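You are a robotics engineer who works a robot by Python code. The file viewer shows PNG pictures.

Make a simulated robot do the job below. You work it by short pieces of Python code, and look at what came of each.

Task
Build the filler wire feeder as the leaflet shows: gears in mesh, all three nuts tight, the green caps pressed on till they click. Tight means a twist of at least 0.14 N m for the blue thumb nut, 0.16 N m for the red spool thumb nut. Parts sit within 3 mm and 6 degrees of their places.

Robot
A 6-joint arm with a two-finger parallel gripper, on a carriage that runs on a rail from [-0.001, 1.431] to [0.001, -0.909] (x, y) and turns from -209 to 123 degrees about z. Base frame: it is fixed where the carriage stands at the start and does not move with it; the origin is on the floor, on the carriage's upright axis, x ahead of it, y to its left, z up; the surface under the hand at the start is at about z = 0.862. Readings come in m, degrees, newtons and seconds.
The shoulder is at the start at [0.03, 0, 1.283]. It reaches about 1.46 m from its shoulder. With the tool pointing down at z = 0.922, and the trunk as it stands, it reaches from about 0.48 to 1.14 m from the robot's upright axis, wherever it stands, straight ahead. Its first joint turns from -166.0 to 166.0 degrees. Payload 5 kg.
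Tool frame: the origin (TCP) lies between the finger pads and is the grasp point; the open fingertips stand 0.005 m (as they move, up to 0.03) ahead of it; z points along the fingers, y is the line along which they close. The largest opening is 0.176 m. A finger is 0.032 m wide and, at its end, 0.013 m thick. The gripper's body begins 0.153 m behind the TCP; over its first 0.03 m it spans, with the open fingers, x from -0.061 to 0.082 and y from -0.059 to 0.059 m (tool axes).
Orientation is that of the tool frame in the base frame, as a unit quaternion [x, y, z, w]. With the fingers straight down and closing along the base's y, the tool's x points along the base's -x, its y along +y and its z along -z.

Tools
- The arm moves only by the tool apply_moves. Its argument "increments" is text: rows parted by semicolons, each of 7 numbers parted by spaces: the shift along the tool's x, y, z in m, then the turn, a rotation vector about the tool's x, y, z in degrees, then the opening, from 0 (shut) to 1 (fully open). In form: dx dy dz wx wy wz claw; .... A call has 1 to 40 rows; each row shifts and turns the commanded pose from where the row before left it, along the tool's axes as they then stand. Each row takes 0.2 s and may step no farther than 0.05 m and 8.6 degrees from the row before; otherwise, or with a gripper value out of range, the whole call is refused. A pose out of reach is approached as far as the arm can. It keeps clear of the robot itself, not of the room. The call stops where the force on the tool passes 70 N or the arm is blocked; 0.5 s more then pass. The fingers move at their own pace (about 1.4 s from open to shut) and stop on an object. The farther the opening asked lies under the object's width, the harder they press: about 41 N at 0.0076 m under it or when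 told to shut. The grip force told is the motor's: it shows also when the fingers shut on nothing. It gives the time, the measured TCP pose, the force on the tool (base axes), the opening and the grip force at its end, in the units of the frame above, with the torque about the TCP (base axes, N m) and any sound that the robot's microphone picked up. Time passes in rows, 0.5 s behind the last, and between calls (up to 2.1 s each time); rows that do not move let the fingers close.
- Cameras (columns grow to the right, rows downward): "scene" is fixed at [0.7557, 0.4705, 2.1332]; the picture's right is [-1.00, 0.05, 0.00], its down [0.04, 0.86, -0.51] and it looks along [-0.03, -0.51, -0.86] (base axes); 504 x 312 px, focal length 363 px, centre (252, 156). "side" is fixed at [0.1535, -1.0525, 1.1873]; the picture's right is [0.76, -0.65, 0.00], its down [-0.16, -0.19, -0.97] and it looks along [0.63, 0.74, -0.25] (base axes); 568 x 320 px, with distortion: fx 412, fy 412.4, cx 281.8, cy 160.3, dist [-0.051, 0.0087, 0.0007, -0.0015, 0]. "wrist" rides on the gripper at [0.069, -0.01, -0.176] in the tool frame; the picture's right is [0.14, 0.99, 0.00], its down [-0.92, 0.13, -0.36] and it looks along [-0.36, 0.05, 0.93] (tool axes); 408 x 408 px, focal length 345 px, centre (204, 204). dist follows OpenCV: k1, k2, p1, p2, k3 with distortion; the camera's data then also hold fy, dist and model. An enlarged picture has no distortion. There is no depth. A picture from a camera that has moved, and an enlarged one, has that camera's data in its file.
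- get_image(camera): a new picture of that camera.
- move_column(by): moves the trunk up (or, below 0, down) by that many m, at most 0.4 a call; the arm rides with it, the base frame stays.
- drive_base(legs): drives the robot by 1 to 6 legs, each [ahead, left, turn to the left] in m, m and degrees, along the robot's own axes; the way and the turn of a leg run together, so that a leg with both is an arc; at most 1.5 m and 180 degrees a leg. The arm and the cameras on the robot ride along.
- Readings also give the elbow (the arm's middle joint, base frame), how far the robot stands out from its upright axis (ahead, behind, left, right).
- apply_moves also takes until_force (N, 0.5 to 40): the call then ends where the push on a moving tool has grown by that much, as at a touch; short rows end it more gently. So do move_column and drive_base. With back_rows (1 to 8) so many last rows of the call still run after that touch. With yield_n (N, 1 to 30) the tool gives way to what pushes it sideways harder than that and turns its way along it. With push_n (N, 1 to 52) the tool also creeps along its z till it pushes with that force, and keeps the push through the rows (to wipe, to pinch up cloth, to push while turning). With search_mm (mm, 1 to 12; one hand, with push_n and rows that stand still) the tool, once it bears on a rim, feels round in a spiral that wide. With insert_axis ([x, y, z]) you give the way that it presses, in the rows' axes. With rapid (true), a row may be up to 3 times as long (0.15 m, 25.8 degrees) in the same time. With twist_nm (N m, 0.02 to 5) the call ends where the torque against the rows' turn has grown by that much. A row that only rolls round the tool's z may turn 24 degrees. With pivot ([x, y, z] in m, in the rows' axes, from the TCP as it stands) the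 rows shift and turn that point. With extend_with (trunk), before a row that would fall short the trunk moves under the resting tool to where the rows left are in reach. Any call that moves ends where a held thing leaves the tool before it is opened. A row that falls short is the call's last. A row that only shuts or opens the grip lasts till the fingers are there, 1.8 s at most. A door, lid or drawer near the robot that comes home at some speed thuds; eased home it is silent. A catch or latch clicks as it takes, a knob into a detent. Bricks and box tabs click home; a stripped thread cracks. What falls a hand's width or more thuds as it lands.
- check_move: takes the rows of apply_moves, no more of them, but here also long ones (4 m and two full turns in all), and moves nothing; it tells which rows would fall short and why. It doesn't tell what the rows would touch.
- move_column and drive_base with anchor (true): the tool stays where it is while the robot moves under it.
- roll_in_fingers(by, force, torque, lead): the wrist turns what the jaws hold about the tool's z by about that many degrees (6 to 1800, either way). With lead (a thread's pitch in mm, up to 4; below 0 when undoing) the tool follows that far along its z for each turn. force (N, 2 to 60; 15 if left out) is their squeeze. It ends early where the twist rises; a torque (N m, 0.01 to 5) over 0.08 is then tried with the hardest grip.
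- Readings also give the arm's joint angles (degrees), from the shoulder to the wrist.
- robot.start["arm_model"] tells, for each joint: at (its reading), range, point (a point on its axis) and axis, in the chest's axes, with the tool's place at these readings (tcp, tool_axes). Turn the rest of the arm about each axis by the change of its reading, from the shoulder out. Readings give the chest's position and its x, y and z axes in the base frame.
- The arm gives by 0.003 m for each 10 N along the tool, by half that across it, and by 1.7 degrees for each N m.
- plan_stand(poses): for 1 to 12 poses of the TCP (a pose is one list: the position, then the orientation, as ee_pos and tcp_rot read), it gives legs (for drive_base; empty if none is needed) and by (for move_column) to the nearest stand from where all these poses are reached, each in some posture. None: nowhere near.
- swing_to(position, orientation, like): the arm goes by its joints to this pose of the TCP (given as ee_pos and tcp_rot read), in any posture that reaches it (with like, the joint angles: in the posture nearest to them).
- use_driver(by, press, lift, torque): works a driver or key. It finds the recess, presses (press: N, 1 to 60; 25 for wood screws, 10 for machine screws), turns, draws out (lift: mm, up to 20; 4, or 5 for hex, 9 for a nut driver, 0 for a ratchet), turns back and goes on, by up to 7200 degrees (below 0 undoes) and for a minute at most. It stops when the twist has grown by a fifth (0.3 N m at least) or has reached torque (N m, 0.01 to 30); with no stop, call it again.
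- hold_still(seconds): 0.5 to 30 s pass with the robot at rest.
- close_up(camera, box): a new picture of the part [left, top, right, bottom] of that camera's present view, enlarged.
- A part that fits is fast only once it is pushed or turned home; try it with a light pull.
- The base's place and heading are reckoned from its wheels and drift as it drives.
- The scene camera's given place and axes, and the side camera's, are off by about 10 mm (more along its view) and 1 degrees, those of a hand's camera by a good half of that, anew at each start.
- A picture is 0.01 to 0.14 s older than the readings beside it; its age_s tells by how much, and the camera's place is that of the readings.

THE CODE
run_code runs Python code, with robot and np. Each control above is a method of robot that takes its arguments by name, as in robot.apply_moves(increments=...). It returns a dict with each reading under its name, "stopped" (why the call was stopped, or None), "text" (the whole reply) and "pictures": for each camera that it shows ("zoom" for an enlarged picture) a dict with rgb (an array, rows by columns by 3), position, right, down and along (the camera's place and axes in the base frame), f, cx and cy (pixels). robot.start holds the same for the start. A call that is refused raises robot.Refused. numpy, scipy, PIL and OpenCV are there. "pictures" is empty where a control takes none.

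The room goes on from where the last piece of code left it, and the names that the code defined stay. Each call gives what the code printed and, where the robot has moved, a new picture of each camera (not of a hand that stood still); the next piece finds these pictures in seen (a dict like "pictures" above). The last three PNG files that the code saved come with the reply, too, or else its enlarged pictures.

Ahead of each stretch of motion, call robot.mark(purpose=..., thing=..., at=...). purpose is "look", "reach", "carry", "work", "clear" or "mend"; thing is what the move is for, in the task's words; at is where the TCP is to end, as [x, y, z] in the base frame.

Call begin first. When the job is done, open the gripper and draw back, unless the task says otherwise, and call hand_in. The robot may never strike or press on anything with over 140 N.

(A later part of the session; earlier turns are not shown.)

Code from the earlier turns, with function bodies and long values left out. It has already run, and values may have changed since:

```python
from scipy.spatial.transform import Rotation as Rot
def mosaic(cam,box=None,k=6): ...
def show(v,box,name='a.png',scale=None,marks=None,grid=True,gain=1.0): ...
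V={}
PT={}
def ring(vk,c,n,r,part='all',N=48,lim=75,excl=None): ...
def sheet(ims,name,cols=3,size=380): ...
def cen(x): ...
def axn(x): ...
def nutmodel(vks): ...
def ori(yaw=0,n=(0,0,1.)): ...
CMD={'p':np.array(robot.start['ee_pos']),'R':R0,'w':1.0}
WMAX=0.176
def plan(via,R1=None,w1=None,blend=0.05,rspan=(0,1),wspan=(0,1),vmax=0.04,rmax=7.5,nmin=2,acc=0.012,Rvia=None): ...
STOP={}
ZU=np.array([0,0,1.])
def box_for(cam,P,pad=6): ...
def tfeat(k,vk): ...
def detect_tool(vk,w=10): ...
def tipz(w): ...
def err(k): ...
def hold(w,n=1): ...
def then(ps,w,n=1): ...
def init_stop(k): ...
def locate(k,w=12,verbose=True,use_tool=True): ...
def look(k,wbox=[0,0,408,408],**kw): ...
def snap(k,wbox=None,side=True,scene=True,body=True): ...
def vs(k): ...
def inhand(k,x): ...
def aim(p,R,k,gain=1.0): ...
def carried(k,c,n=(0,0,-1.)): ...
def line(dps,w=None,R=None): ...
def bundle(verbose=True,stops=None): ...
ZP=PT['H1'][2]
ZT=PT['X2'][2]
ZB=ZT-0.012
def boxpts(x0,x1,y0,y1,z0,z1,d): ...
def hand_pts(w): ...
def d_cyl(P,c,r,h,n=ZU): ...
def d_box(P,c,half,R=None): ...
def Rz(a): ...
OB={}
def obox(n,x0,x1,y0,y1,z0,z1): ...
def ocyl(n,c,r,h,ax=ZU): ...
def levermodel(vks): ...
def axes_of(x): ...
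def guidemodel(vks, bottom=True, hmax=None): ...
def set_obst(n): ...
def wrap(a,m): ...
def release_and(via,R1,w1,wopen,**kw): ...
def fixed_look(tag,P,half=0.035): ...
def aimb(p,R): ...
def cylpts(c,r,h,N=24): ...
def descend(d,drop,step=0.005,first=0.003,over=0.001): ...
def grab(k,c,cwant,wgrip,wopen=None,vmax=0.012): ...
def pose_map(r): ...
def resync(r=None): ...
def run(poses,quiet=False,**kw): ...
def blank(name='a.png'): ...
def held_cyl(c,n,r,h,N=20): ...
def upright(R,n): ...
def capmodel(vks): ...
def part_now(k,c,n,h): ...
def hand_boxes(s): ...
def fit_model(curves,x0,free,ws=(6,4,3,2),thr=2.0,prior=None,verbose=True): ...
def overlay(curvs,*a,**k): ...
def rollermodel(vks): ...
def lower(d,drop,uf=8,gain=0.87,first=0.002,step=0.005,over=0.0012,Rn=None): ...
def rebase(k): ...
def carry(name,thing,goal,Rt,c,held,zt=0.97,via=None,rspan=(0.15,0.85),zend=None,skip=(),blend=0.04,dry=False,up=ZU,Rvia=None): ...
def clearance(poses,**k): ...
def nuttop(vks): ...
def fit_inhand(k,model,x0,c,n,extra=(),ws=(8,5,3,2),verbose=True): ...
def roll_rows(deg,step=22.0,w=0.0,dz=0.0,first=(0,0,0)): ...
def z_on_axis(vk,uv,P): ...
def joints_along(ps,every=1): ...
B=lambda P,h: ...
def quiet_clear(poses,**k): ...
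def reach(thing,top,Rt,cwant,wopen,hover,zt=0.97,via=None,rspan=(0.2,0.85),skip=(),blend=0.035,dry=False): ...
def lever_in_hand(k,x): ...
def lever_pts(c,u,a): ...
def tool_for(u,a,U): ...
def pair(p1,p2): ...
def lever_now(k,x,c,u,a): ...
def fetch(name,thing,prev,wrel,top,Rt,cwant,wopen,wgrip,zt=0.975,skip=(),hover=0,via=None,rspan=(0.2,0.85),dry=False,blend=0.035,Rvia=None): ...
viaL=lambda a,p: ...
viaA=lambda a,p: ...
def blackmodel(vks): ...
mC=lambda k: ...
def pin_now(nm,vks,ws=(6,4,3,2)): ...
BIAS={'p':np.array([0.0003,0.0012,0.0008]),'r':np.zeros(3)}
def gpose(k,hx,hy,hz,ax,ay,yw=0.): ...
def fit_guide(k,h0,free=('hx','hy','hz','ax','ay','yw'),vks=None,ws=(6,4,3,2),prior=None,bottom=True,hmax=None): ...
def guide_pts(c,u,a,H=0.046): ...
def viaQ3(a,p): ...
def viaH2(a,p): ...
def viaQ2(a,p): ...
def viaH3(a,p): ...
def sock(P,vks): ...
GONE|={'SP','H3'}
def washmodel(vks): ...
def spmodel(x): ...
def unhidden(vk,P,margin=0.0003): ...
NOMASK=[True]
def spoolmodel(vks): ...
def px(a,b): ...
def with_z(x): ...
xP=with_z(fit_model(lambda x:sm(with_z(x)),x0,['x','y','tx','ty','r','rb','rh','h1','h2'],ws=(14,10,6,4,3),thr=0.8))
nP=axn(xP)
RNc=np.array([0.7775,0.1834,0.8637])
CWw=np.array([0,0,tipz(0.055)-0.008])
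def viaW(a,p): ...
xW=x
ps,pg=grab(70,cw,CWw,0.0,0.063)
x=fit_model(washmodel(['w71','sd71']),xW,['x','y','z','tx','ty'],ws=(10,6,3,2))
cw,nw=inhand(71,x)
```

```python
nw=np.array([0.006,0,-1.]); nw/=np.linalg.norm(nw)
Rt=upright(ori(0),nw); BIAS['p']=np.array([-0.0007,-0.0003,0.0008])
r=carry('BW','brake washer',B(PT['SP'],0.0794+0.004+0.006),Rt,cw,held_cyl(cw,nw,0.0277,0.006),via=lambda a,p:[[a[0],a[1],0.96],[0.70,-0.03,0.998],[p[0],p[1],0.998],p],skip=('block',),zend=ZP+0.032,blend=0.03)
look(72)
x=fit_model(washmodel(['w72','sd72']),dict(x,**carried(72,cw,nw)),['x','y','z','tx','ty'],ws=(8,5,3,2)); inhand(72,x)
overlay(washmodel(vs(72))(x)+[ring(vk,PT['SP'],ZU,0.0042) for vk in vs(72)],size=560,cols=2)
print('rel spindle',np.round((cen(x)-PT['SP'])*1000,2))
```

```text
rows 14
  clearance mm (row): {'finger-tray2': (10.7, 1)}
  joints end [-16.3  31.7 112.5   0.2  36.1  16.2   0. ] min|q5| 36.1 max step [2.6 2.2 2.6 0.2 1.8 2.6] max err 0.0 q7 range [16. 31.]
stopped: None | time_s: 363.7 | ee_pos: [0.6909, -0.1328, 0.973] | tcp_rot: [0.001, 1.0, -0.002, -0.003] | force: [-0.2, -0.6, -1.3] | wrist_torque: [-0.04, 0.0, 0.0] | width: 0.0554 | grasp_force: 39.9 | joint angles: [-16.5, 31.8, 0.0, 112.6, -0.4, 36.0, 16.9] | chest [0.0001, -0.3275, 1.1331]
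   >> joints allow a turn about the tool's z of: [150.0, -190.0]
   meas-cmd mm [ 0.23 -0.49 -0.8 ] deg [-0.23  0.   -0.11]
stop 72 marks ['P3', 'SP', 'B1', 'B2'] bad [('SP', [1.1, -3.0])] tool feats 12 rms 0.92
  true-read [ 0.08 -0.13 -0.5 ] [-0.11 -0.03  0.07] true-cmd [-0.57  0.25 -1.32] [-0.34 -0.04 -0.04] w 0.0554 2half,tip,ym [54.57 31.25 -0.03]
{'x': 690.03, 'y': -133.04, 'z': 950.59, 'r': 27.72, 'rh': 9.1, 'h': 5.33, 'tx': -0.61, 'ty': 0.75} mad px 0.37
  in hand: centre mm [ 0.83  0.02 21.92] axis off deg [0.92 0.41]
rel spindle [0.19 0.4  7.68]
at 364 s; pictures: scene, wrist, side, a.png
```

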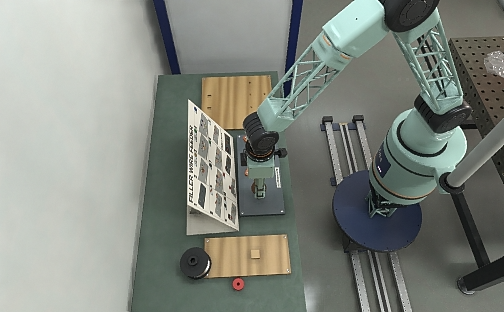

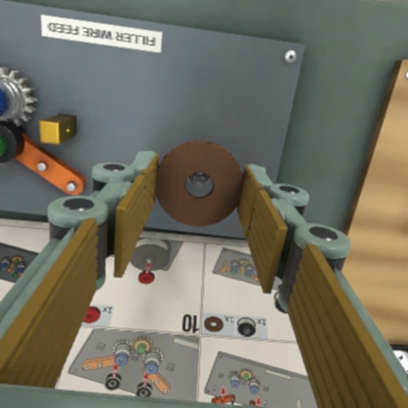

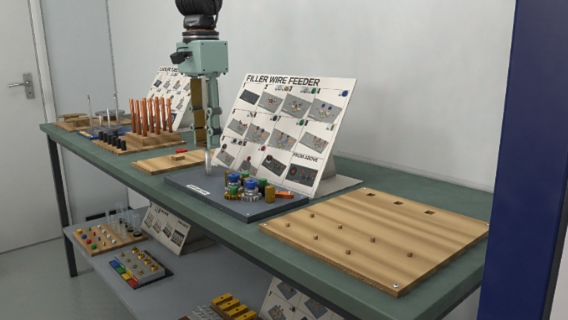

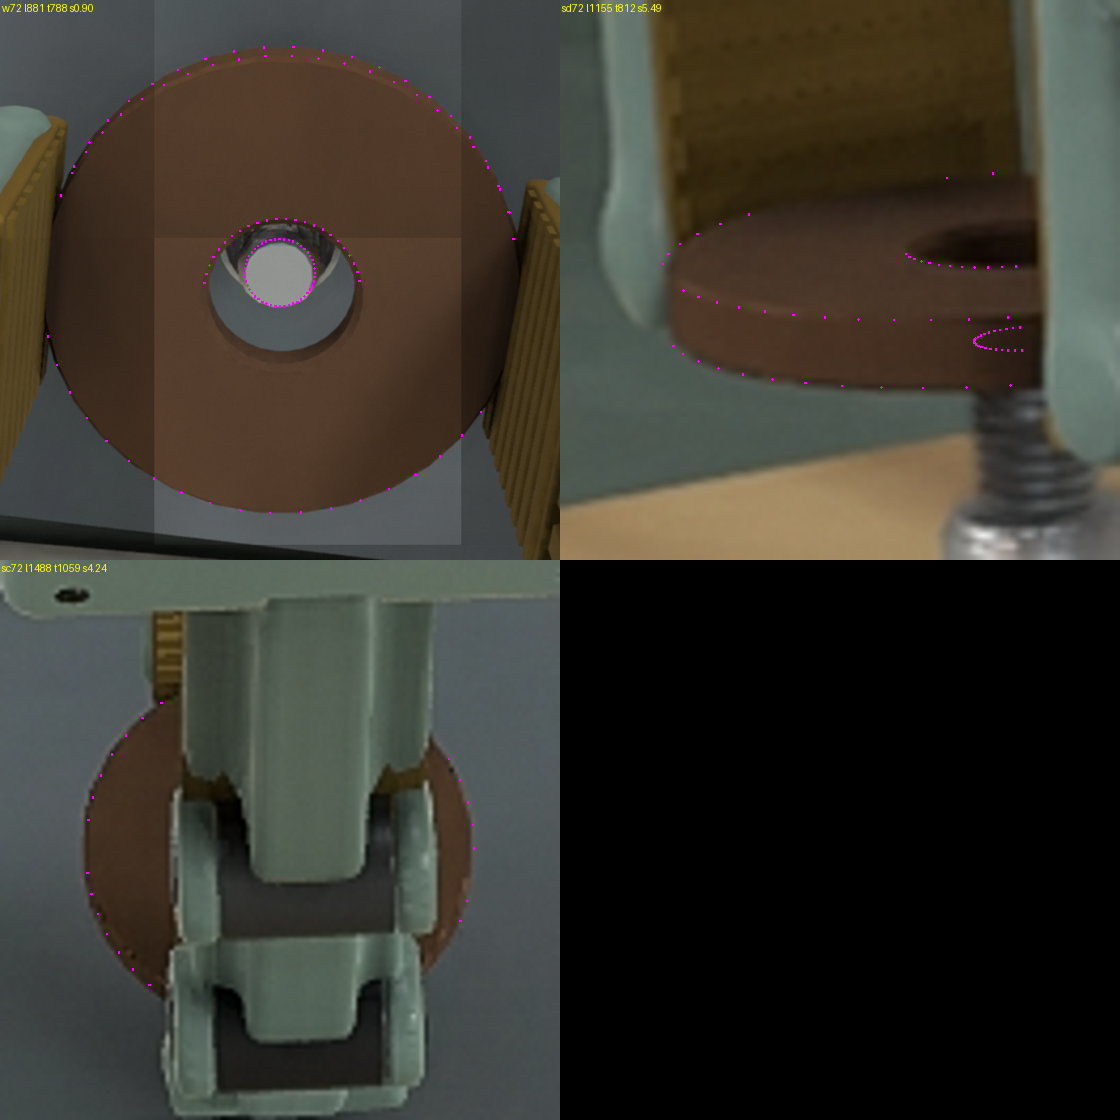

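```python
s=STOP[72]; tipz_now=(s['p']+s['R'].apply([0,0,s['tip']]))[2]-ZP; print(tipz_now)
robot.mark(purpose='carry',thing='brake washer',at=[0.6907,-0.1334,ZP+0.0322])
r=lower([0.0001,-0.0002],tipz_now-0.001,uf=8,first=0.003,step=0.005,over=0.0)
look(73)
x=fit_model(washmodel(['w73','sd73']),dict(x,**carried(73,cw,nw)),['x','y','z','tx','ty'],ws=(8,5,3,2)); inhand(73,x)
overlay(washmodel(vs(73))(x),size=560,cols=2,pad=30)
s=STOP[73]; print('rel spindle',np.round((cen(x)-B(PT['SP'],0))*1000,2),'tips',(s['p']+s['R'].apply([0,0,s['tip']]))[2]-ZP)
```

```text
0.0777574829446992
  clearance mm (row): {'finger-plate': (2.4, 1)}
stopped: None | time_s: 367.3 | ee_pos: [0.6913, -0.133, 0.8965] | tcp_rot: [0.001, 1.0, -0.002, -0.003] | force: [0.0, -0.3, -1.3] | wrist_torque: [-0.06, 0.02, -0.02] | width: 0.0554 | grasp_force: 40.6 | joint angles: [-16.5, 37.3, 0.0, 114.5, -0.4, 28.5, 17.0] | chest [0.0001, -0.3275, 1.1331]
   >> joints allow a turn about the tool's z of: [150.0, -190.0]
   meas-cmd mm [ 0.55 -0.52 -0.54] deg [-0.23  0.   -0.11]
stop 73 marks ['B2'] bad [] tool feats 12 rms 0.52
  true-read [-0.59  0.41  0.14] [ 0.03  0.03 -0.05] true-cmd [-0.92  0.76 -0.43] [-0.19  0.03 -0.16] w 0.0554 2half,tip,ym [54.6  31.25 -0.03]
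{'x': 689.7, 'y': -132.66, 'z': 874.94, 'r': 27.72, 'rh': 9.1, 'h': 5.33, 'tx': -0.38, 'ty': 0.21} mad px 0.44
  in hand: centre mm [ 0.86 -0.   21.7 ] axis off deg [0.76 0.02]
rel spindle [-0.14  0.77 11.44] tips 0.0018871150225066025
at 367 s; pictures: scene, wrist, side, a.png
```

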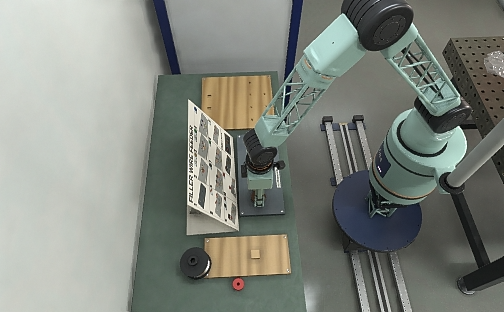

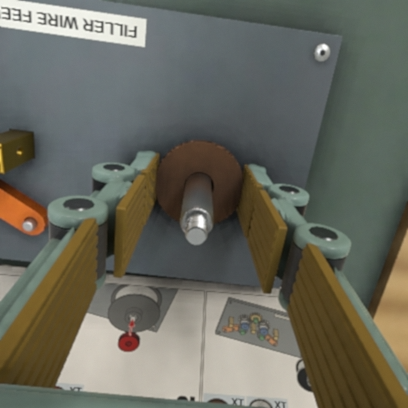

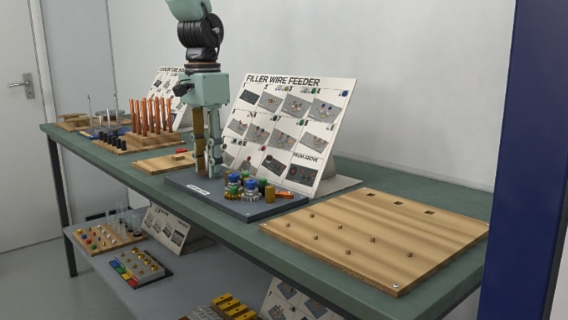

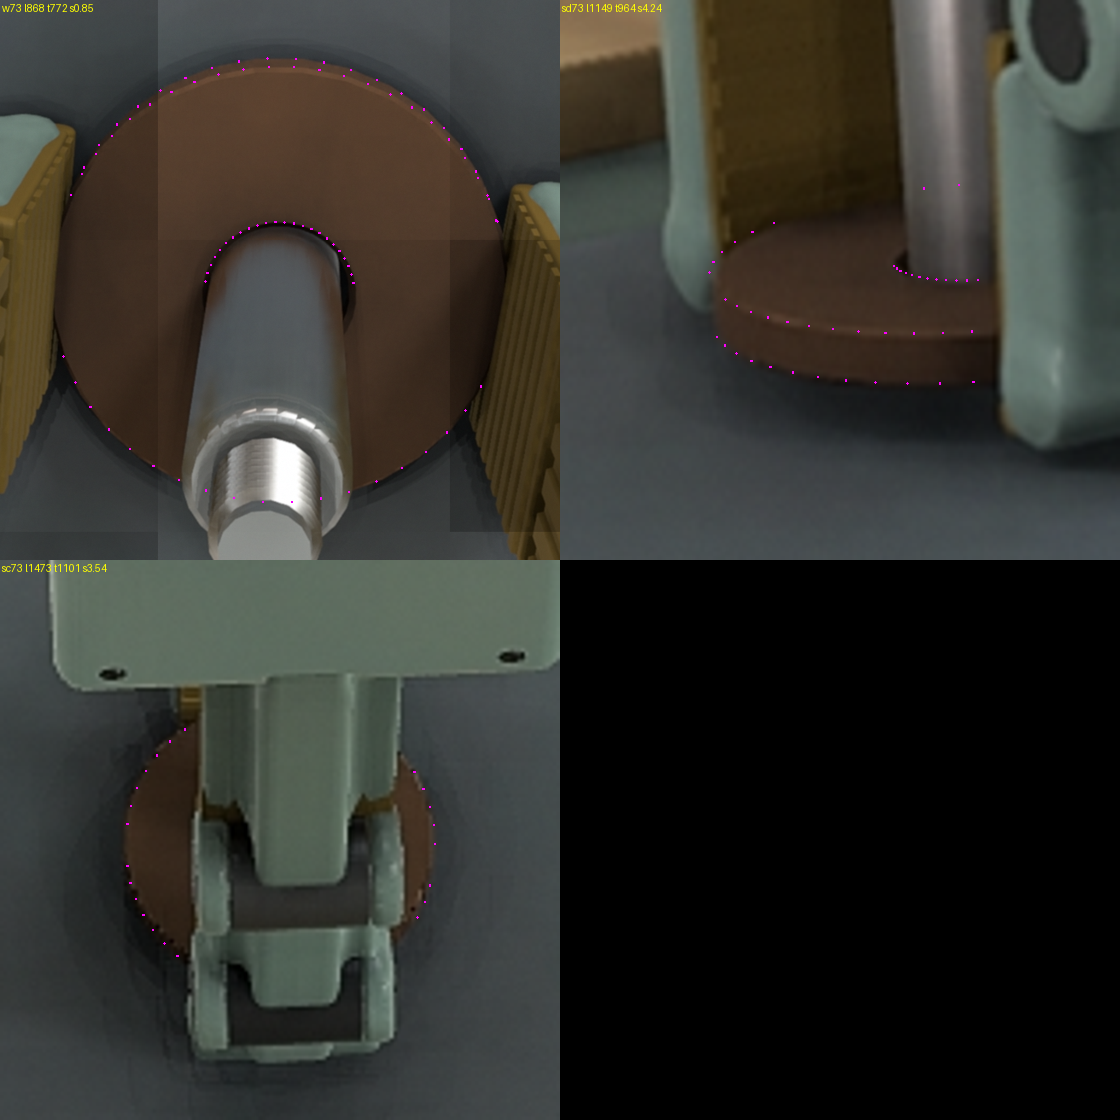

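```python
ocyl('BW',B(PT['SP'],0.006),0.0277,0.006)
# check the spool fit against the wrist pictures from the washer's place
def spoolside(vks):
    def f(x):
        n=axn(x); c=cen(x); return [ring(vk,c-n*x['h2'],n,x['r'],'near',lim=80,N=96) for vk in vks]
    return f
NOMASK[0]=True; overlay(spoolside(['w70','w71'])(xP),size=600,gain=1.5); NOMASK[0]=False
Rs=ori(0,nP); CWs=np.array([0,0,tipz(0.032)-0.011])
def viaS(a,p): return [[a[0],a[1],0.998],[0.73,0.07,1.0],[0.86,0.112,0.995],p+nP*0.03,p]
fetch('SPOOL','spool','brake washer',0.064,cen(xP),Rs,CWs,0.05,0,zt=0.998,hover=nP*0.017,skip=('BW',),rspan=(0.35,0.8),via=viaS,dry=True,blend=0.035)
```

```text
rows 18
  clearance mm (row): {'finger-plate': (2.4, 1), 'finger-HUB': (10.0, 19)}
  joints end [-24.7  62.2  47.8   3.7  78.5  23.7   0. ] min|q5| 28.5 max step [2.6 4.  8.5 0.9 5.6 2.6] max err 0.0 q7 range [16. 27.]
  clearance mm (row): {'finger-SPOOL': (1.7, 1), 'finger-HUB': (9.0, 1)}
at 367 s; pictures: a.png
```

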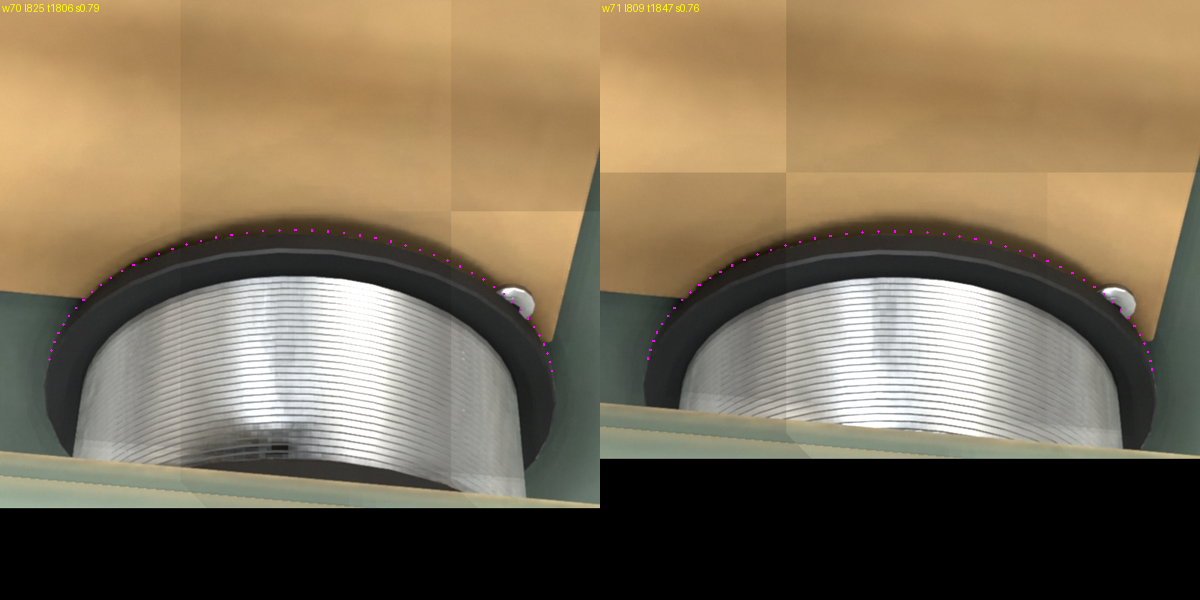

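```python
r=fetch('SPOOL','spool','brake washer',0.064,cen(xP),Rs,CWs,0.05,0,zt=0.998,hover=nP*0.018,skip=('BW',),rspan=(0.35,0.8),via=viaS,blend=0.035)
look(74)
def spooltop(vks):
    def f(x):
        n=axn(x); c=cen(x); out=[]
        for vk in vks:
            out.append(ring(vk,c,n,x['rh'],'all')); out.append(ring(vk,c,n,x['rb'],'all'))
            out.append(ring(vk,c-n*x['h1'],n,x['r'],'all',N=96))
        return out
    return f
overlay(spooltop(['w74'])(xP),size=1000,gain=1.6); inhand(74,xP)
vk=fixed_look('BWc',B(PT['SP'],0.02),0.04); xw=fit_model(washmodel(vk),dict(xW,x=PT['SP'][0],y=PT['SP'][1],z=ZP+0.006,tx=0,ty=0),['x','y','z','h'],ws=(4,3,2)); overlay(washmodel(vk)(xw),name='b.png',pad=30)
```

```text
rows 18
  clearance mm (row): {'finger-plate': (2.4, 1), 'finger-HUB': (10.5, 19)}
  joints end [-24.7  62.2  47.7   3.7  78.6  23.7   0. ] min|q5| 28.5 max step [2.6 4.  8.5 0.9 5.6 2.6] max err 0.0 q7 range [16. 27.]
  clearance mm (row): {'finger-SPOOL': (1.7, 1), 'finger-HUB': (9.0, 1)}
stopped: None | time_s: 372.1 | ee_pos: [0.9329, 0.1119, 0.9504] | tcp_rot: [0.0, 0.997, -0.004, -0.079] | force: [-0.8, 0.1, -0.6] | wrist_torque: [-0.03, 0.02, 0.01] | width: 0.0508 | grasp_force: 0.1 | joint angles: [-24.8, 62.1, 0.0, 48.1, 3.5, 78.3, 24.0] | chest [0.0001, -0.3276, 1.1331]
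   >> joints allow a turn about the tool's z of: [140.0, -190.0]
   meas-cmd mm [ 0.41 -0.54  0.99] deg [-0.25 -0.17  0.02]
stop 74 marks [] bad [] tool feats 11 rms 0.83
  true-read [ 0.12  0.09 -1.74] [-0.04 -0.02 -0.04] true-cmd [-0.35  0.42 -0.78] [-0.29 -0.18 -0.02] w 0.0508 2half,tip,ym [51.19 31.23  0.08]
  in hand: centre mm [ 0.72 -0.55 36.09] axis off deg [-0.18 -0.29]
{'x': 690.03, 'y': -133.11, 'z': 869.19, 'r': 27.72, 'rh': 9.1, 'h': 5.77, 'tx': 0.0, 'ty': 0.0} mad px 0.28
at 372 s; pictures: scene, wrist, side, a.png, b.png
```

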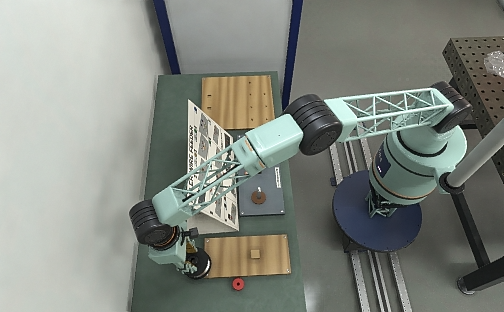

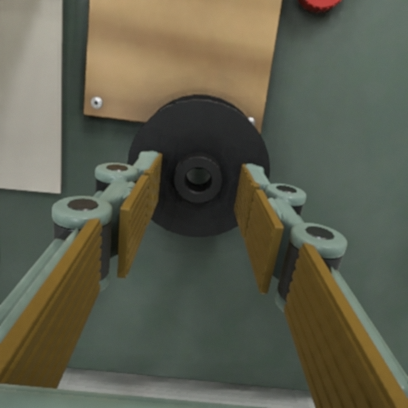

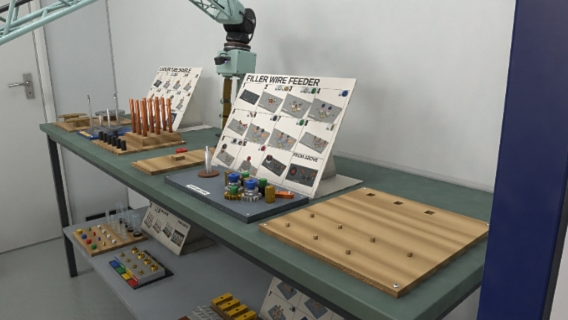

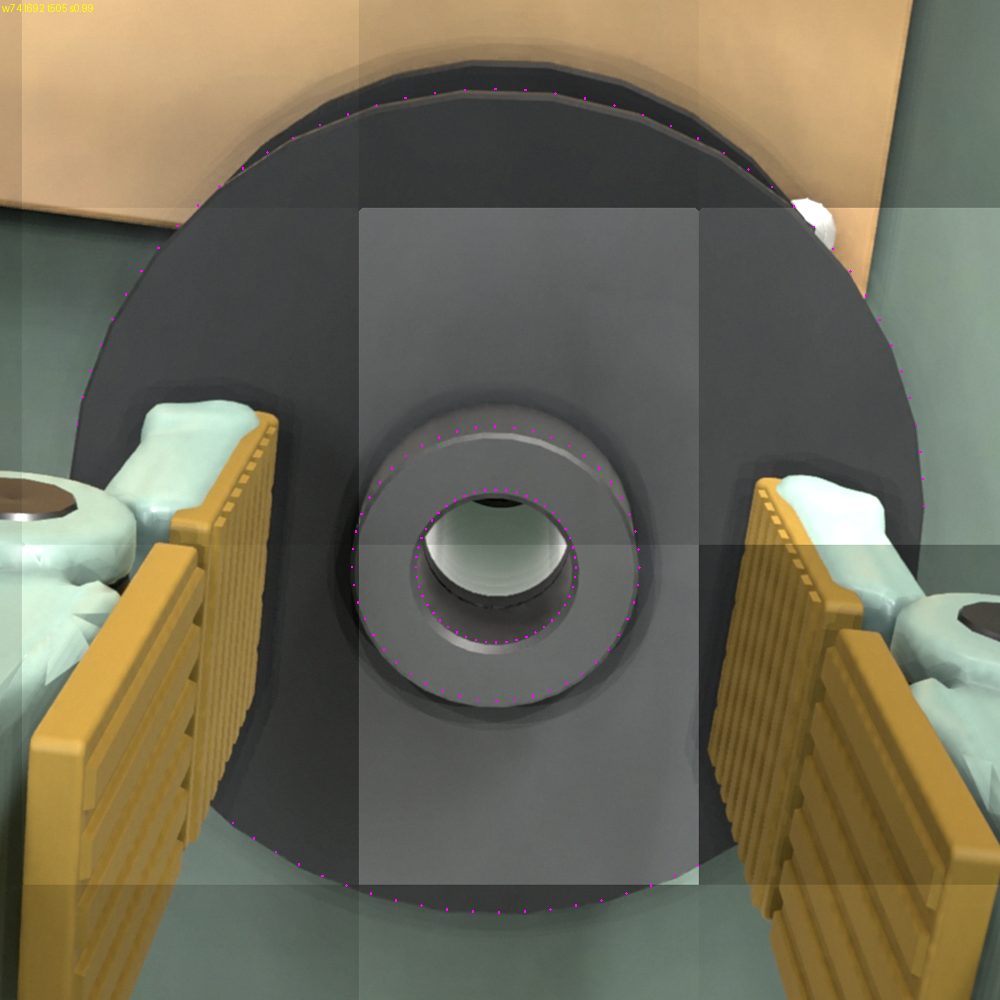

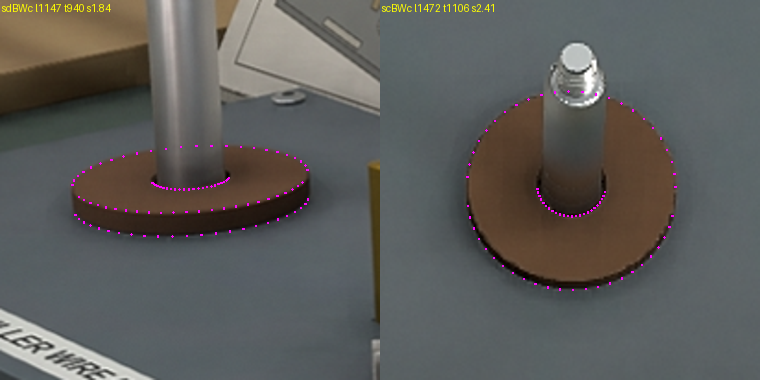

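```python
def spoolall(vks,scv=('scL',)):
    def f(x):
        n=axn(x); c=cen(x); out=[]
        for vk in vks:
            out.append(ring(vk,c,n,x['rh'],'near',lim=70)); out.append(ring(vk,c-n*0.0007,n,x['rb'],'far',lim=80))
            out.append(ring(vk,c,n,x['rb']-0.0007,'near',lim=45))
            out.append(ring(vk,c-n*(x['h1']+0.0003),n,x['r'],'far',lim=120,N=96))
            out.append(ring(vk,c-n*(x['h2']-0.0003),n,x['r'],'near',lim=35))
        for vk in scv:
            out.append(ring(vk,c,n,x['rh'],'near',lim=70)); out.append(ring(vk,c-n*0.0007,n,x['rb'],'far',lim=80))
            out.append(ring(vk,c-n*(x['h1']+0.0003),n,x['r'],'far',lim=90,N=96)); out.append(ring(vk,c-n*(x['h2']-0.0003),n,x['r'],'near',lim=70,N=96))
        return out
    return f
x0=dict(xP); x0['h1']+=0.002; x0['h2']+=0.002; x0['z']+=0.002; x0['x']+=0.0003
xP2=with_z(fit_model(lambda x:spoolall(['w74'])(with_z(x)),x0,['x','y','tx','ty','r','rb','rh','h1','h2'],ws=(8,5,3,2),thr=1.0))
overlay(spoolall(['w74'])(xP2),size=600,gain=1.6); cs,ns=inhand(74,xP2); print(xP2)
```

```text
{'x': 927.48, 'y': 111.08, 'z': 915.14, 'tx': 9.54, 'ty': 0.1, 'r': 50.05, 'rb': 16.13, 'rh': 8.74, 'h1': 14.27, 'h2': 57.91} mad px 0.39
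  in hand: centre mm [-0.16 -0.6  36.23] axis off deg [-0.49 -0.39]
{'x': np.float64(0.9274827933924276), 'y': np.float64(0.11108159996476698), 'z': np.float64(0.9128593017257363), 'tx': np.float64(0.1664516479842753), 'ty': np.float64(0.001681658902099178), 'r': np.float64(0.050047544771326107), 'rb': np.float64(0.01613054237181902), 'rh': np.float64(0.008740296788767922), 'h1': np.float64(0.014271800778747207), 'h2': np.float64(0.05791002874064825)}
at 372 s; pictures: a.png
```

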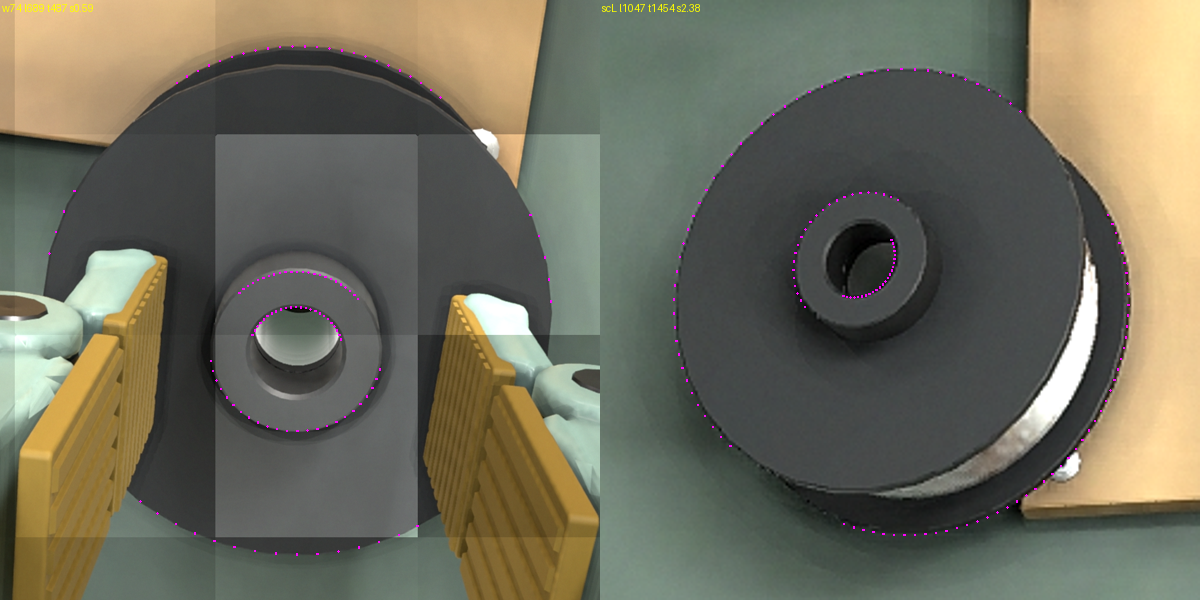

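```python
CWs=np.array([0,0,0.0193])
d=STOP[74]['R'].apply(cs-CWs); dR=STOP[74]['R']*Rot.from_rotvec(np.cross([0,0,-1.],ns))*STOP[74]['R'].inv()
ps=plan([CMD['p']+d],dR*CMD['R'],0.04/WMAX,vmax=0.012,acc=0.007); pg=then(then(ps,ps[-1][2]),0)
nP=axn(xP2); ocyl('SPOOL',cen(xP2)-nP*xP2['h1'],0.05,xP2['h2']-xP2['h1'],nP); clearance(ps,skip=('HUB',))
robot.mark(purpose='reach',thing='spool',at=[float(v) for v in ps[-1][0]])
r=run(pg)
look(75)
x=fit_model(spoolall(['w75'],()),xP2,['x','y','z','tx','ty'],ws=(12,8,5,3,2),thr=1.0); overlay(spoolall(['w75'],['sc75'])(x),size=600,gain=1.6); cs,ns=inhand(75,x); inhand(75,xP2)
```

```text
clearance mm (row): {'finger-SPOOL': (3.3, 3)}
stopped: None | time_s: 373.5 | ee_pos: [0.9294, 0.1103, 0.9349] | tcp_rot: [0.0, 0.996, 0.001, -0.084] | force: [-0.2, -0.2, 0.3] | wrist_torque: [0.03, -0.04, 0.02] | width: 0.0314 | grasp_force: 40.8 | joint angles: [-24.6, 62.4, 0.0, 49.3, 4.2, 77.0, 23.4] | chest [0.0001, -0.3276, 1.1331]
   >> mean force: [-0.12, -0.09, -0.5] / joints allow a turn about the tool's z of: [140.0, -190.0]
   meas-cmd mm [-0.59 -1.4   2.23] deg [-0.07 -0.08  0.04]
stop 75 marks [] bad [] tool feats 10 rms 0.51
  true-read [ 0.69 -0.11 -1.83] [-0.06 -0.05 -0.03] true-cmd [-0.77 -0.63  0.37] [-0.13 -0.13  0.01] w 0.0314 2half,tip,ym [31.23 30.76 -0.01]
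{'x': 927.15, 'y': 110.26, 'z': 912.94, 'tx': 9.6, 'ty': 0.03, 'r': 50.05, 'rb': 16.13, 'rh': 8.74, 'h1': 14.27, 'h2': 57.91} mad px 0.35
  in hand: centre mm [-0.46  0.04 20.34] axis off deg [-0.01  0.09]
  in hand: centre mm [-0.8   0.87 20.37] axis off deg [0.05 0.16]
at 374 s; pictures: scene, wrist, side, a.png
```

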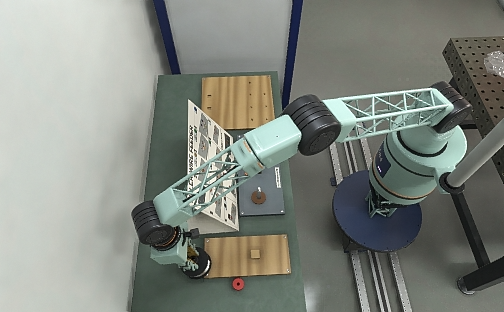

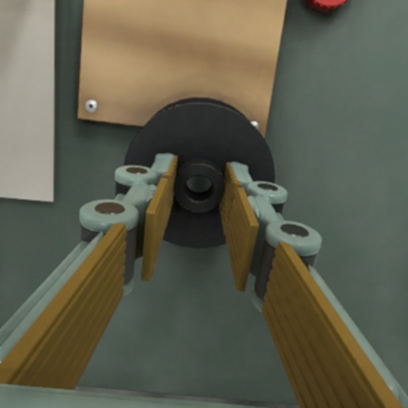

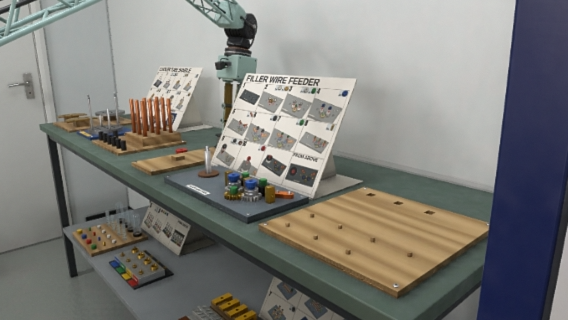

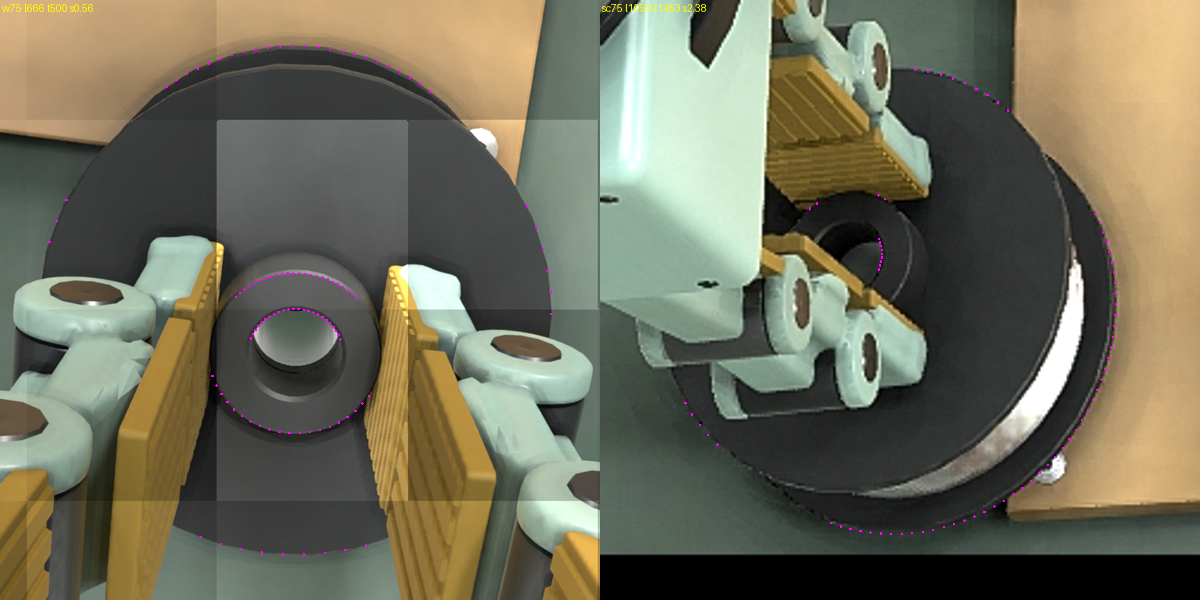

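```python
cs=np.array([-0.0004,0,0.0203]); ns=np.array([0,0,-1.])
heldS=np.concatenate([held_cyl(cs-ns*0.0143,ns,0.05,0.0437,N=32),held_cyl(cs-ns*0.058,ns,0.025,0.0,N=12),[cs-ns*0.058]])
OB.pop('HUB',None)
def viaSp(a,p): return [[a[0]+0.002,a[1],0.99],[0.75,0.09,1.03],[0.70,-0.03,1.048],[p[0],p[1],1.048],p]
goal=B(PT['SP'],0.0794+0.007+0.058)
carry('SPOOL','spool',goal,ori(0),cs,heldS,via=viaSp,rspan=(0.1,0.6),zend=ZP+0.084,blend=0.04,dry=True,up=nP)
```

```text
rows 18
  clearance mm (row): {'held-table': (-0.1, 1), 'held-tray2': (0.5, 1), 'held-SP': (6.2, 18)}
  joints end [-16.4  28.  110.9   0.   41.1  16.4   0. ] min|q5| 41.1 max step [ 2.6  5.1 10.1  1.   6.5  2.6] max err 0.0 q7 range [16. 28.]
at 374 s; pictures: none, as the robot has not moved
```

```python
p1,R1=aimb(goal-ori(0).apply(cs),ori(0)); save=dict(CMD); a=CMD['p'].copy()
pre=line([nP*z for z in(0.001,0.003,0.006)]); CMD['p']=pre[-1][0]
ps=pre+plan(viaSp(a+nP*0.006,p1),R1,blend=0.04,acc=0.005,vmax=0.032,rspan=(0.1,0.6)); CMD.update(save)
print(len(ps)); clearance(ps,held=heldS,skip=('SPOOL',),lim=0.03); OB.pop('SPOOL')
robot.mark(purpose='carry',thing='spool',at=[float(p1[0]),float(p1[1]),ZP+0.084])
r=run(ps); assert not r['stopped']
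look(76)
def spoolheld(k):
    def f(x):
        n=axn(x); c=cen(x); out=spoolall([f'w{k}'],[f'sc{k}'])(x); vk=f'sd{k}'
        out.append(ring(vk,c-n*x['h2'],n,x['r'],'near',lim=85,N=96)); out.append(ring(vk,c-n*x['h1'],n,x['r'],'far',lim=88,N=96))
        return out
    return f
V['sd76']=mosaic('side',box_for('side',np.concatenate([cylpts(B(PT['SP'],0.0),0.06,0.16)]),3)); V['sd76'].stop=76
V['sc76']=mosaic('scene',box_for('scene',np.concatenate([cylpts(B(PT['SP'],0.0),0.06,0.16)]),3)); V['sc76'].stop=76
x=fit_model(spoolheld(76),dict(xP2,**carried(76,cs,ns)),['x','y','z','tx','ty'],ws=(10,6,4,3,2),thr=1.0); overlay(spoolheld(76)(x),size=560,cols=2,gain=1.3,pad=40); c2,n2=inhand(76,x)
print('bottom rel tip',np.round((cen(x)-axn(x)*x['h2']-PT['SP'])*1000,2),'top',np.round((cen(x)-PT['SP'])*1000,2))
```

```text
23
  clearance mm (row): {'held-table': (-0.1, 1), 'held-tray2': (0.5, 1), 'held-SP': (6.2, 23)}
stopped: None | time_s: 378.6 | ee_pos: [0.6881, -0.1336, 1.0281] | tcp_rot: [-0.002, 1.0, -0.002, 0.001] | force: [-0.6, 0.5, -6.0] | wrist_torque: [0.02, -0.08, -0.02] | width: 0.0314 | grasp_force: 40.7 | joint angles: [-16.6, 28.0, 0.0, 111.1, -0.5, 40.9, 16.7] | chest [0.0001, -0.3276, 1.1331]
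   >> joints allow a turn about the tool's z of: [150.0, -190.0]
   meas-cmd mm [-1.17 -1.34  0.73] deg [-0.23 -0.11  0.23]
stop 76 marks ['P3', 'U1', 'SL', 'B1', 'B2'] bad [] tool feats 12 rms 0.6
  true-read [ 0.53  0.72 -1.36] [-0.21  0.04  0.11] true-cmd [-1.52  0.25 -0.66] [-0.44 -0.07  0.34] w 0.0314 2half,tip,ym [31.32 30.77 -0.1 ]
{'x': 689.04, 'y': -133.01, 'z': 1006.51, 'tx': -0.32, 'ty': 0.41, 'r': 50.05, 'rb': 16.13, 'rh': 8.74, 'h1': 14.27, 'h2': 57.91} mad px 0.36
  in hand: centre mm [-0.39  0.03 20.24] axis off deg [ 0.25 -0.04]
bottom rel tip [-0.49  0.01  5.69] top [-0.81  0.42 63.6 ]
at 379 s; pictures: scene, wrist, side, a.png
```

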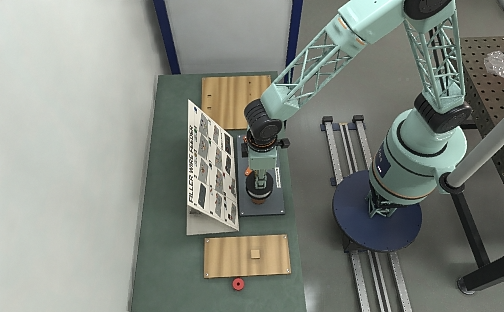

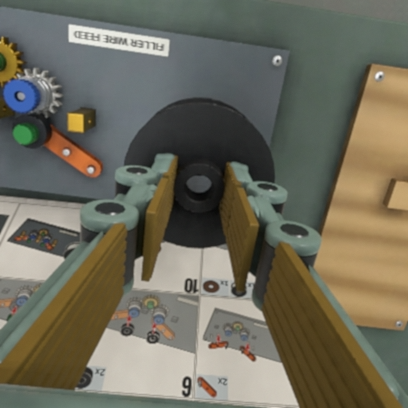

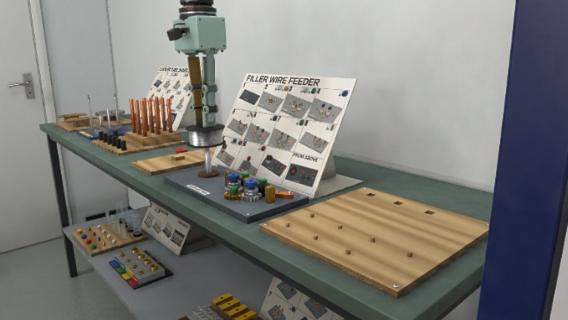

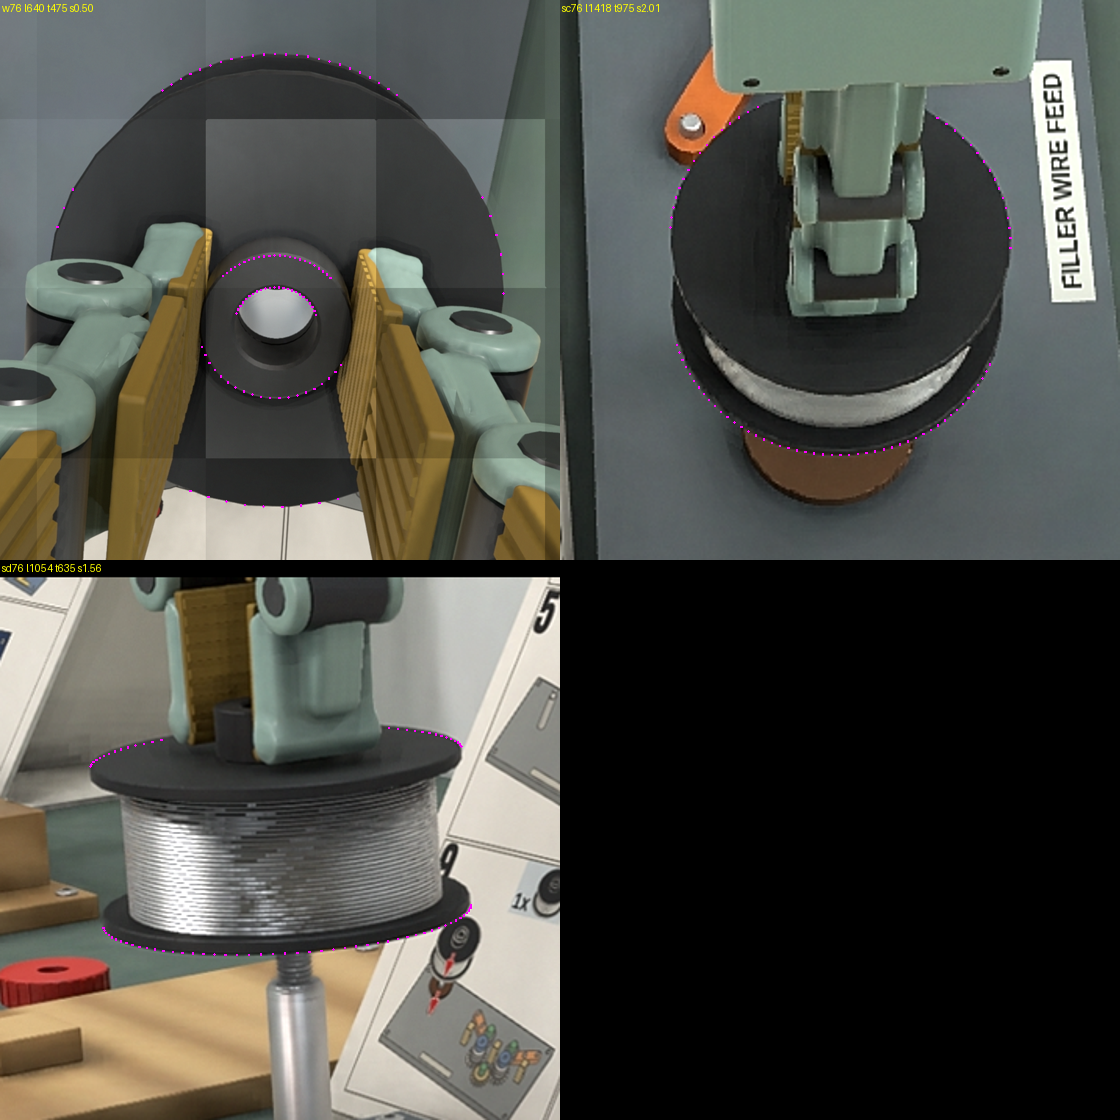

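```python
s=STOP[76]; dR=upright(s['R'],n2)*s['R'].inv(); print(np.degrees(dR.as_rotvec()))
robot.mark(purpose='carry',thing='spool',at=[0.6895,-0.1334,ZP+0.084])
r=lower([0.0009,-0.00055],0.0793,uf=9,first=0.003,step=0.005,over=0.004,Rn=dR*CMD['R'])
look(77)
for cam,kk in(('side','sd77'),('scene','sc77')):
    V[kk]=mosaic(cam,box_for(cam,cylpts(B(PT['SP'],-0.005),0.06,0.11),3)); V[kk].stop=77
x=fit_model(spoolheld(77),dict(xP2,**carried(77,c2,n2)),['x','y','z','tx','ty'],ws=(10,6,4,3,2),thr=1.0); overlay(spoolheld(77)(x),size=560,cols=2,gain=1.3,pad=40); inhand(77,x)
print('bottom rel plate',np.round((cen(x)-axn(x)*x['h2']-B(PT['SP'],0))*1000,2),'top',np.round((cen(x)-B(PT['SP'],0))*1000,2))
```

```text
[ 0.4059  0.3166 -0.    ]
  clearance mm (row): {'finger-SP': (7.5, 1)}
stopped: stopped in row 18: the force on the tool changed by as much as was asked; the commanded pose now lies on the row's line, as far along as the tool got | time_s: 382.9 | ee_pos: [0.6899, -0.1344, 0.9486] | tcp_rot: [-0.002, 1.0, 0.002, -0.002] | force: [-0.1, -0.1, -3.1] | wrist_torque: [0.07, 0.01, 0.0] | width: 0.0314 | grasp_force: 40.7 | joint angles: [-16.2, 33.3, 0.0, 113.7, 0.6, 33.1, 15.4] | chest [0.0002, -0.3275, 1.1331]
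   >> joints allow a turn about the tool's z of: [150.0, -180.0] / stopped in row 18: the force on the tool changed by as much as was asked; the commanded pose now lies on the row's line, as far along as the tool got
   meas-cmd mm [-0.15 -1.66  0.  ] deg [-0.18 -0.09  0.23]
stop 77 marks ['P3', 'SP', 'B1', 'B2'] bad [('SP', [0.9, -2.5])] tool feats 12 rms 0.9
  true-read [-0.45  0.74 -0.64] [0.02 0.03 0.12] true-cmd [-1.48 -0.05 -0.66] [-0.16 -0.05  0.35] w 0.0314 2half,tip,ym [30.92 30.79  0.06]
{'x': 689.68, 'y': -133.55, 'z': 928.06, 'tx': -0.06, 'ty': -0.26, 'r': 50.05, 'rb': 16.13, 'rh': 8.74, 'h1': 14.27, 'h2': 57.91} mad px 0.4
  in hand: centre mm [-0.33  0.03 19.9 ] axis off deg [ 0.33 -0.01]
bottom rel plate [-0.1   0.14  6.65] top [-0.16 -0.12 64.56]
at 383 s; pictures: scene, wrist, side, a.png
```

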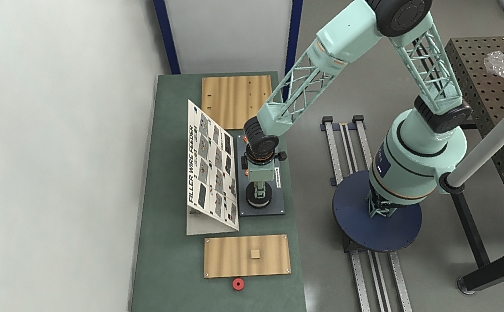

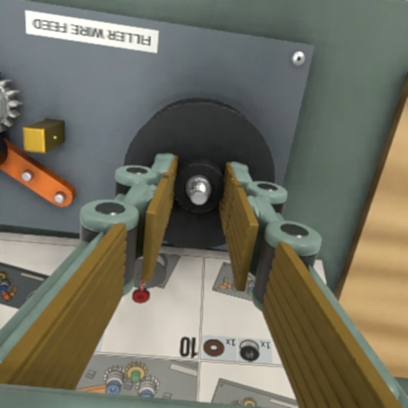

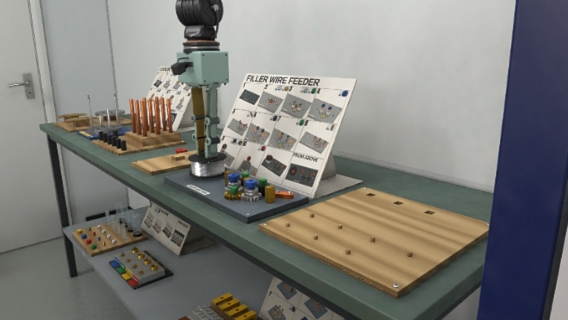

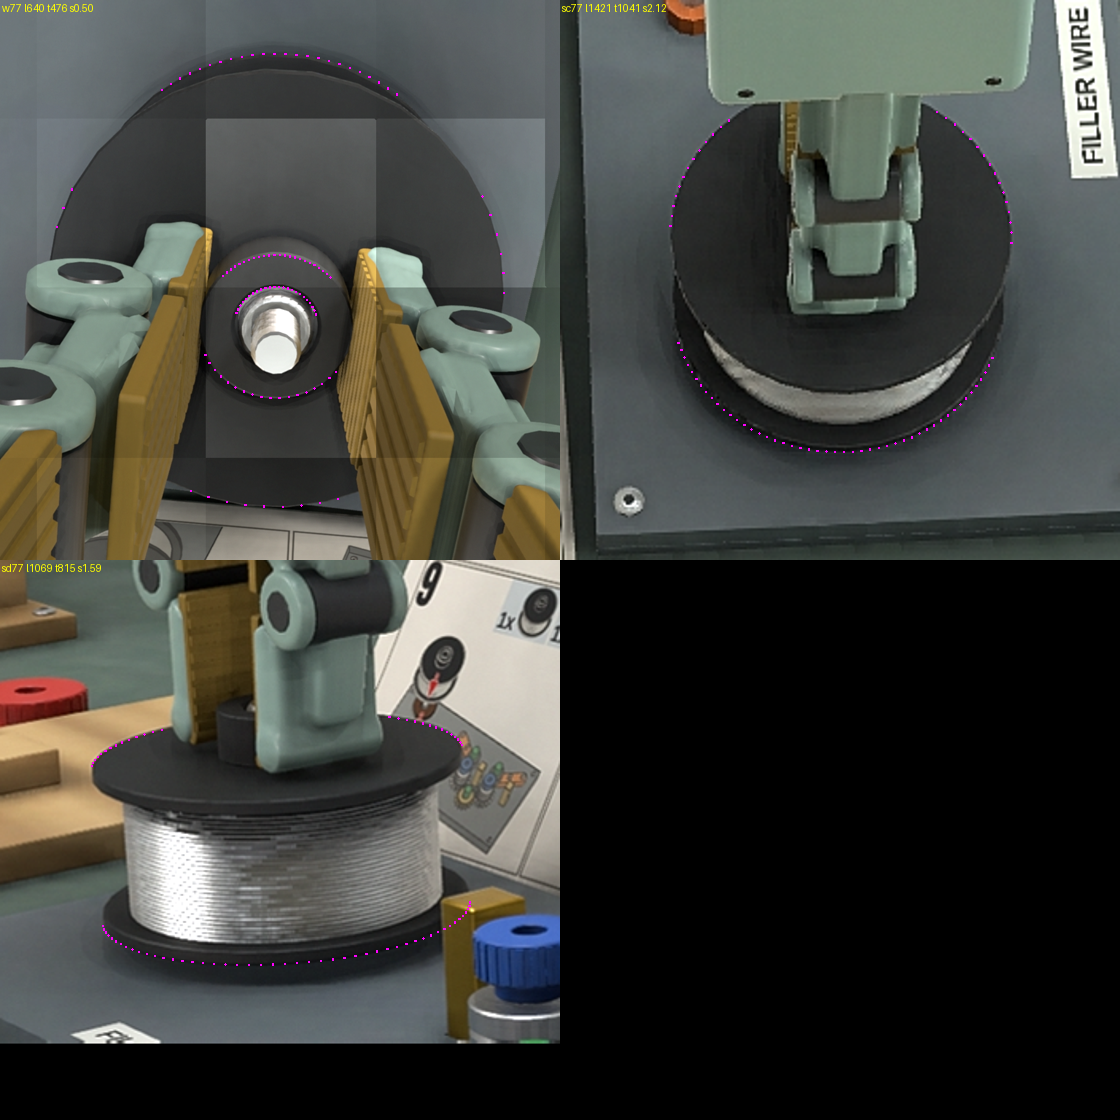

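```python
ocyl('SPOOL',B(PT['SP'],0.0497),0.05,0.044); ocyl('HUB',B(PT['SP'],0.064),0.016,0.014)
vk=fixed_look('RNb',RNc,0.035)
xR=fit_model(nutmodel(vk),dict(x=.7775,y=.1834,z=.8637,r=.020,rh=.0055,tx=0,ty=0),['x','y','z','r','rh'],ws=(4,3,2))
ims=overlay(nutmodel(vk)(xR),name=None,size=560,pad=25)
ims.append(show(V['w74'],[1740,0,2100,360],None,scale=560/360)); ims.append(show(V['w72'],[700,1400,1100,1800],None,scale=560/400)); sheet(ims,'a.png',2,560)
ocyl('RN',cen(xR),0.0205,0.016)
CWn=np.array([0,0,tipz(0.04)-0.0095])
def viaN(a,p): return [[a[0],a[1],0.995],[0.74,0.05,0.985],[p[0],p[1],0.945],p]
fetch('RN','red spool thumb nut','spool',0.042,cen(xR),ori(90),CWn,0.054,0,zt=0.995,hover=0.014,skip=('HUB',),rspan=(0.15,0.8),via=viaN,dry=True,blend=0.03)
```

```text
{'x': 777.52, 'y': 183.79, 'z': 863.39, 'r': 18.97, 'rh': 5.39, 'tx': 0.0, 'ty': 0.0} mad px 0.16
rows 20
  clearance mm (row): {'finger-SPOOL': (4.1, 1), 'finger-RN': (6.8, 21), 'finger-SP': (9.3, 1)}
  joints end [-34.4  50.2  82.1   0.   47.7 -55.6   0. ] min|q5| 33.1 max step [2.2 2.5 3.6 0.3 2.5 6.3] max err 0.0 q7 range [-57.  16.]
  clearance mm (row): {'finger-table': (6.3, 1), 'finger-RN': (6.5, 1), 'finger-tray2': (11.8, 1)}
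at 383 s; pictures: a.png
```

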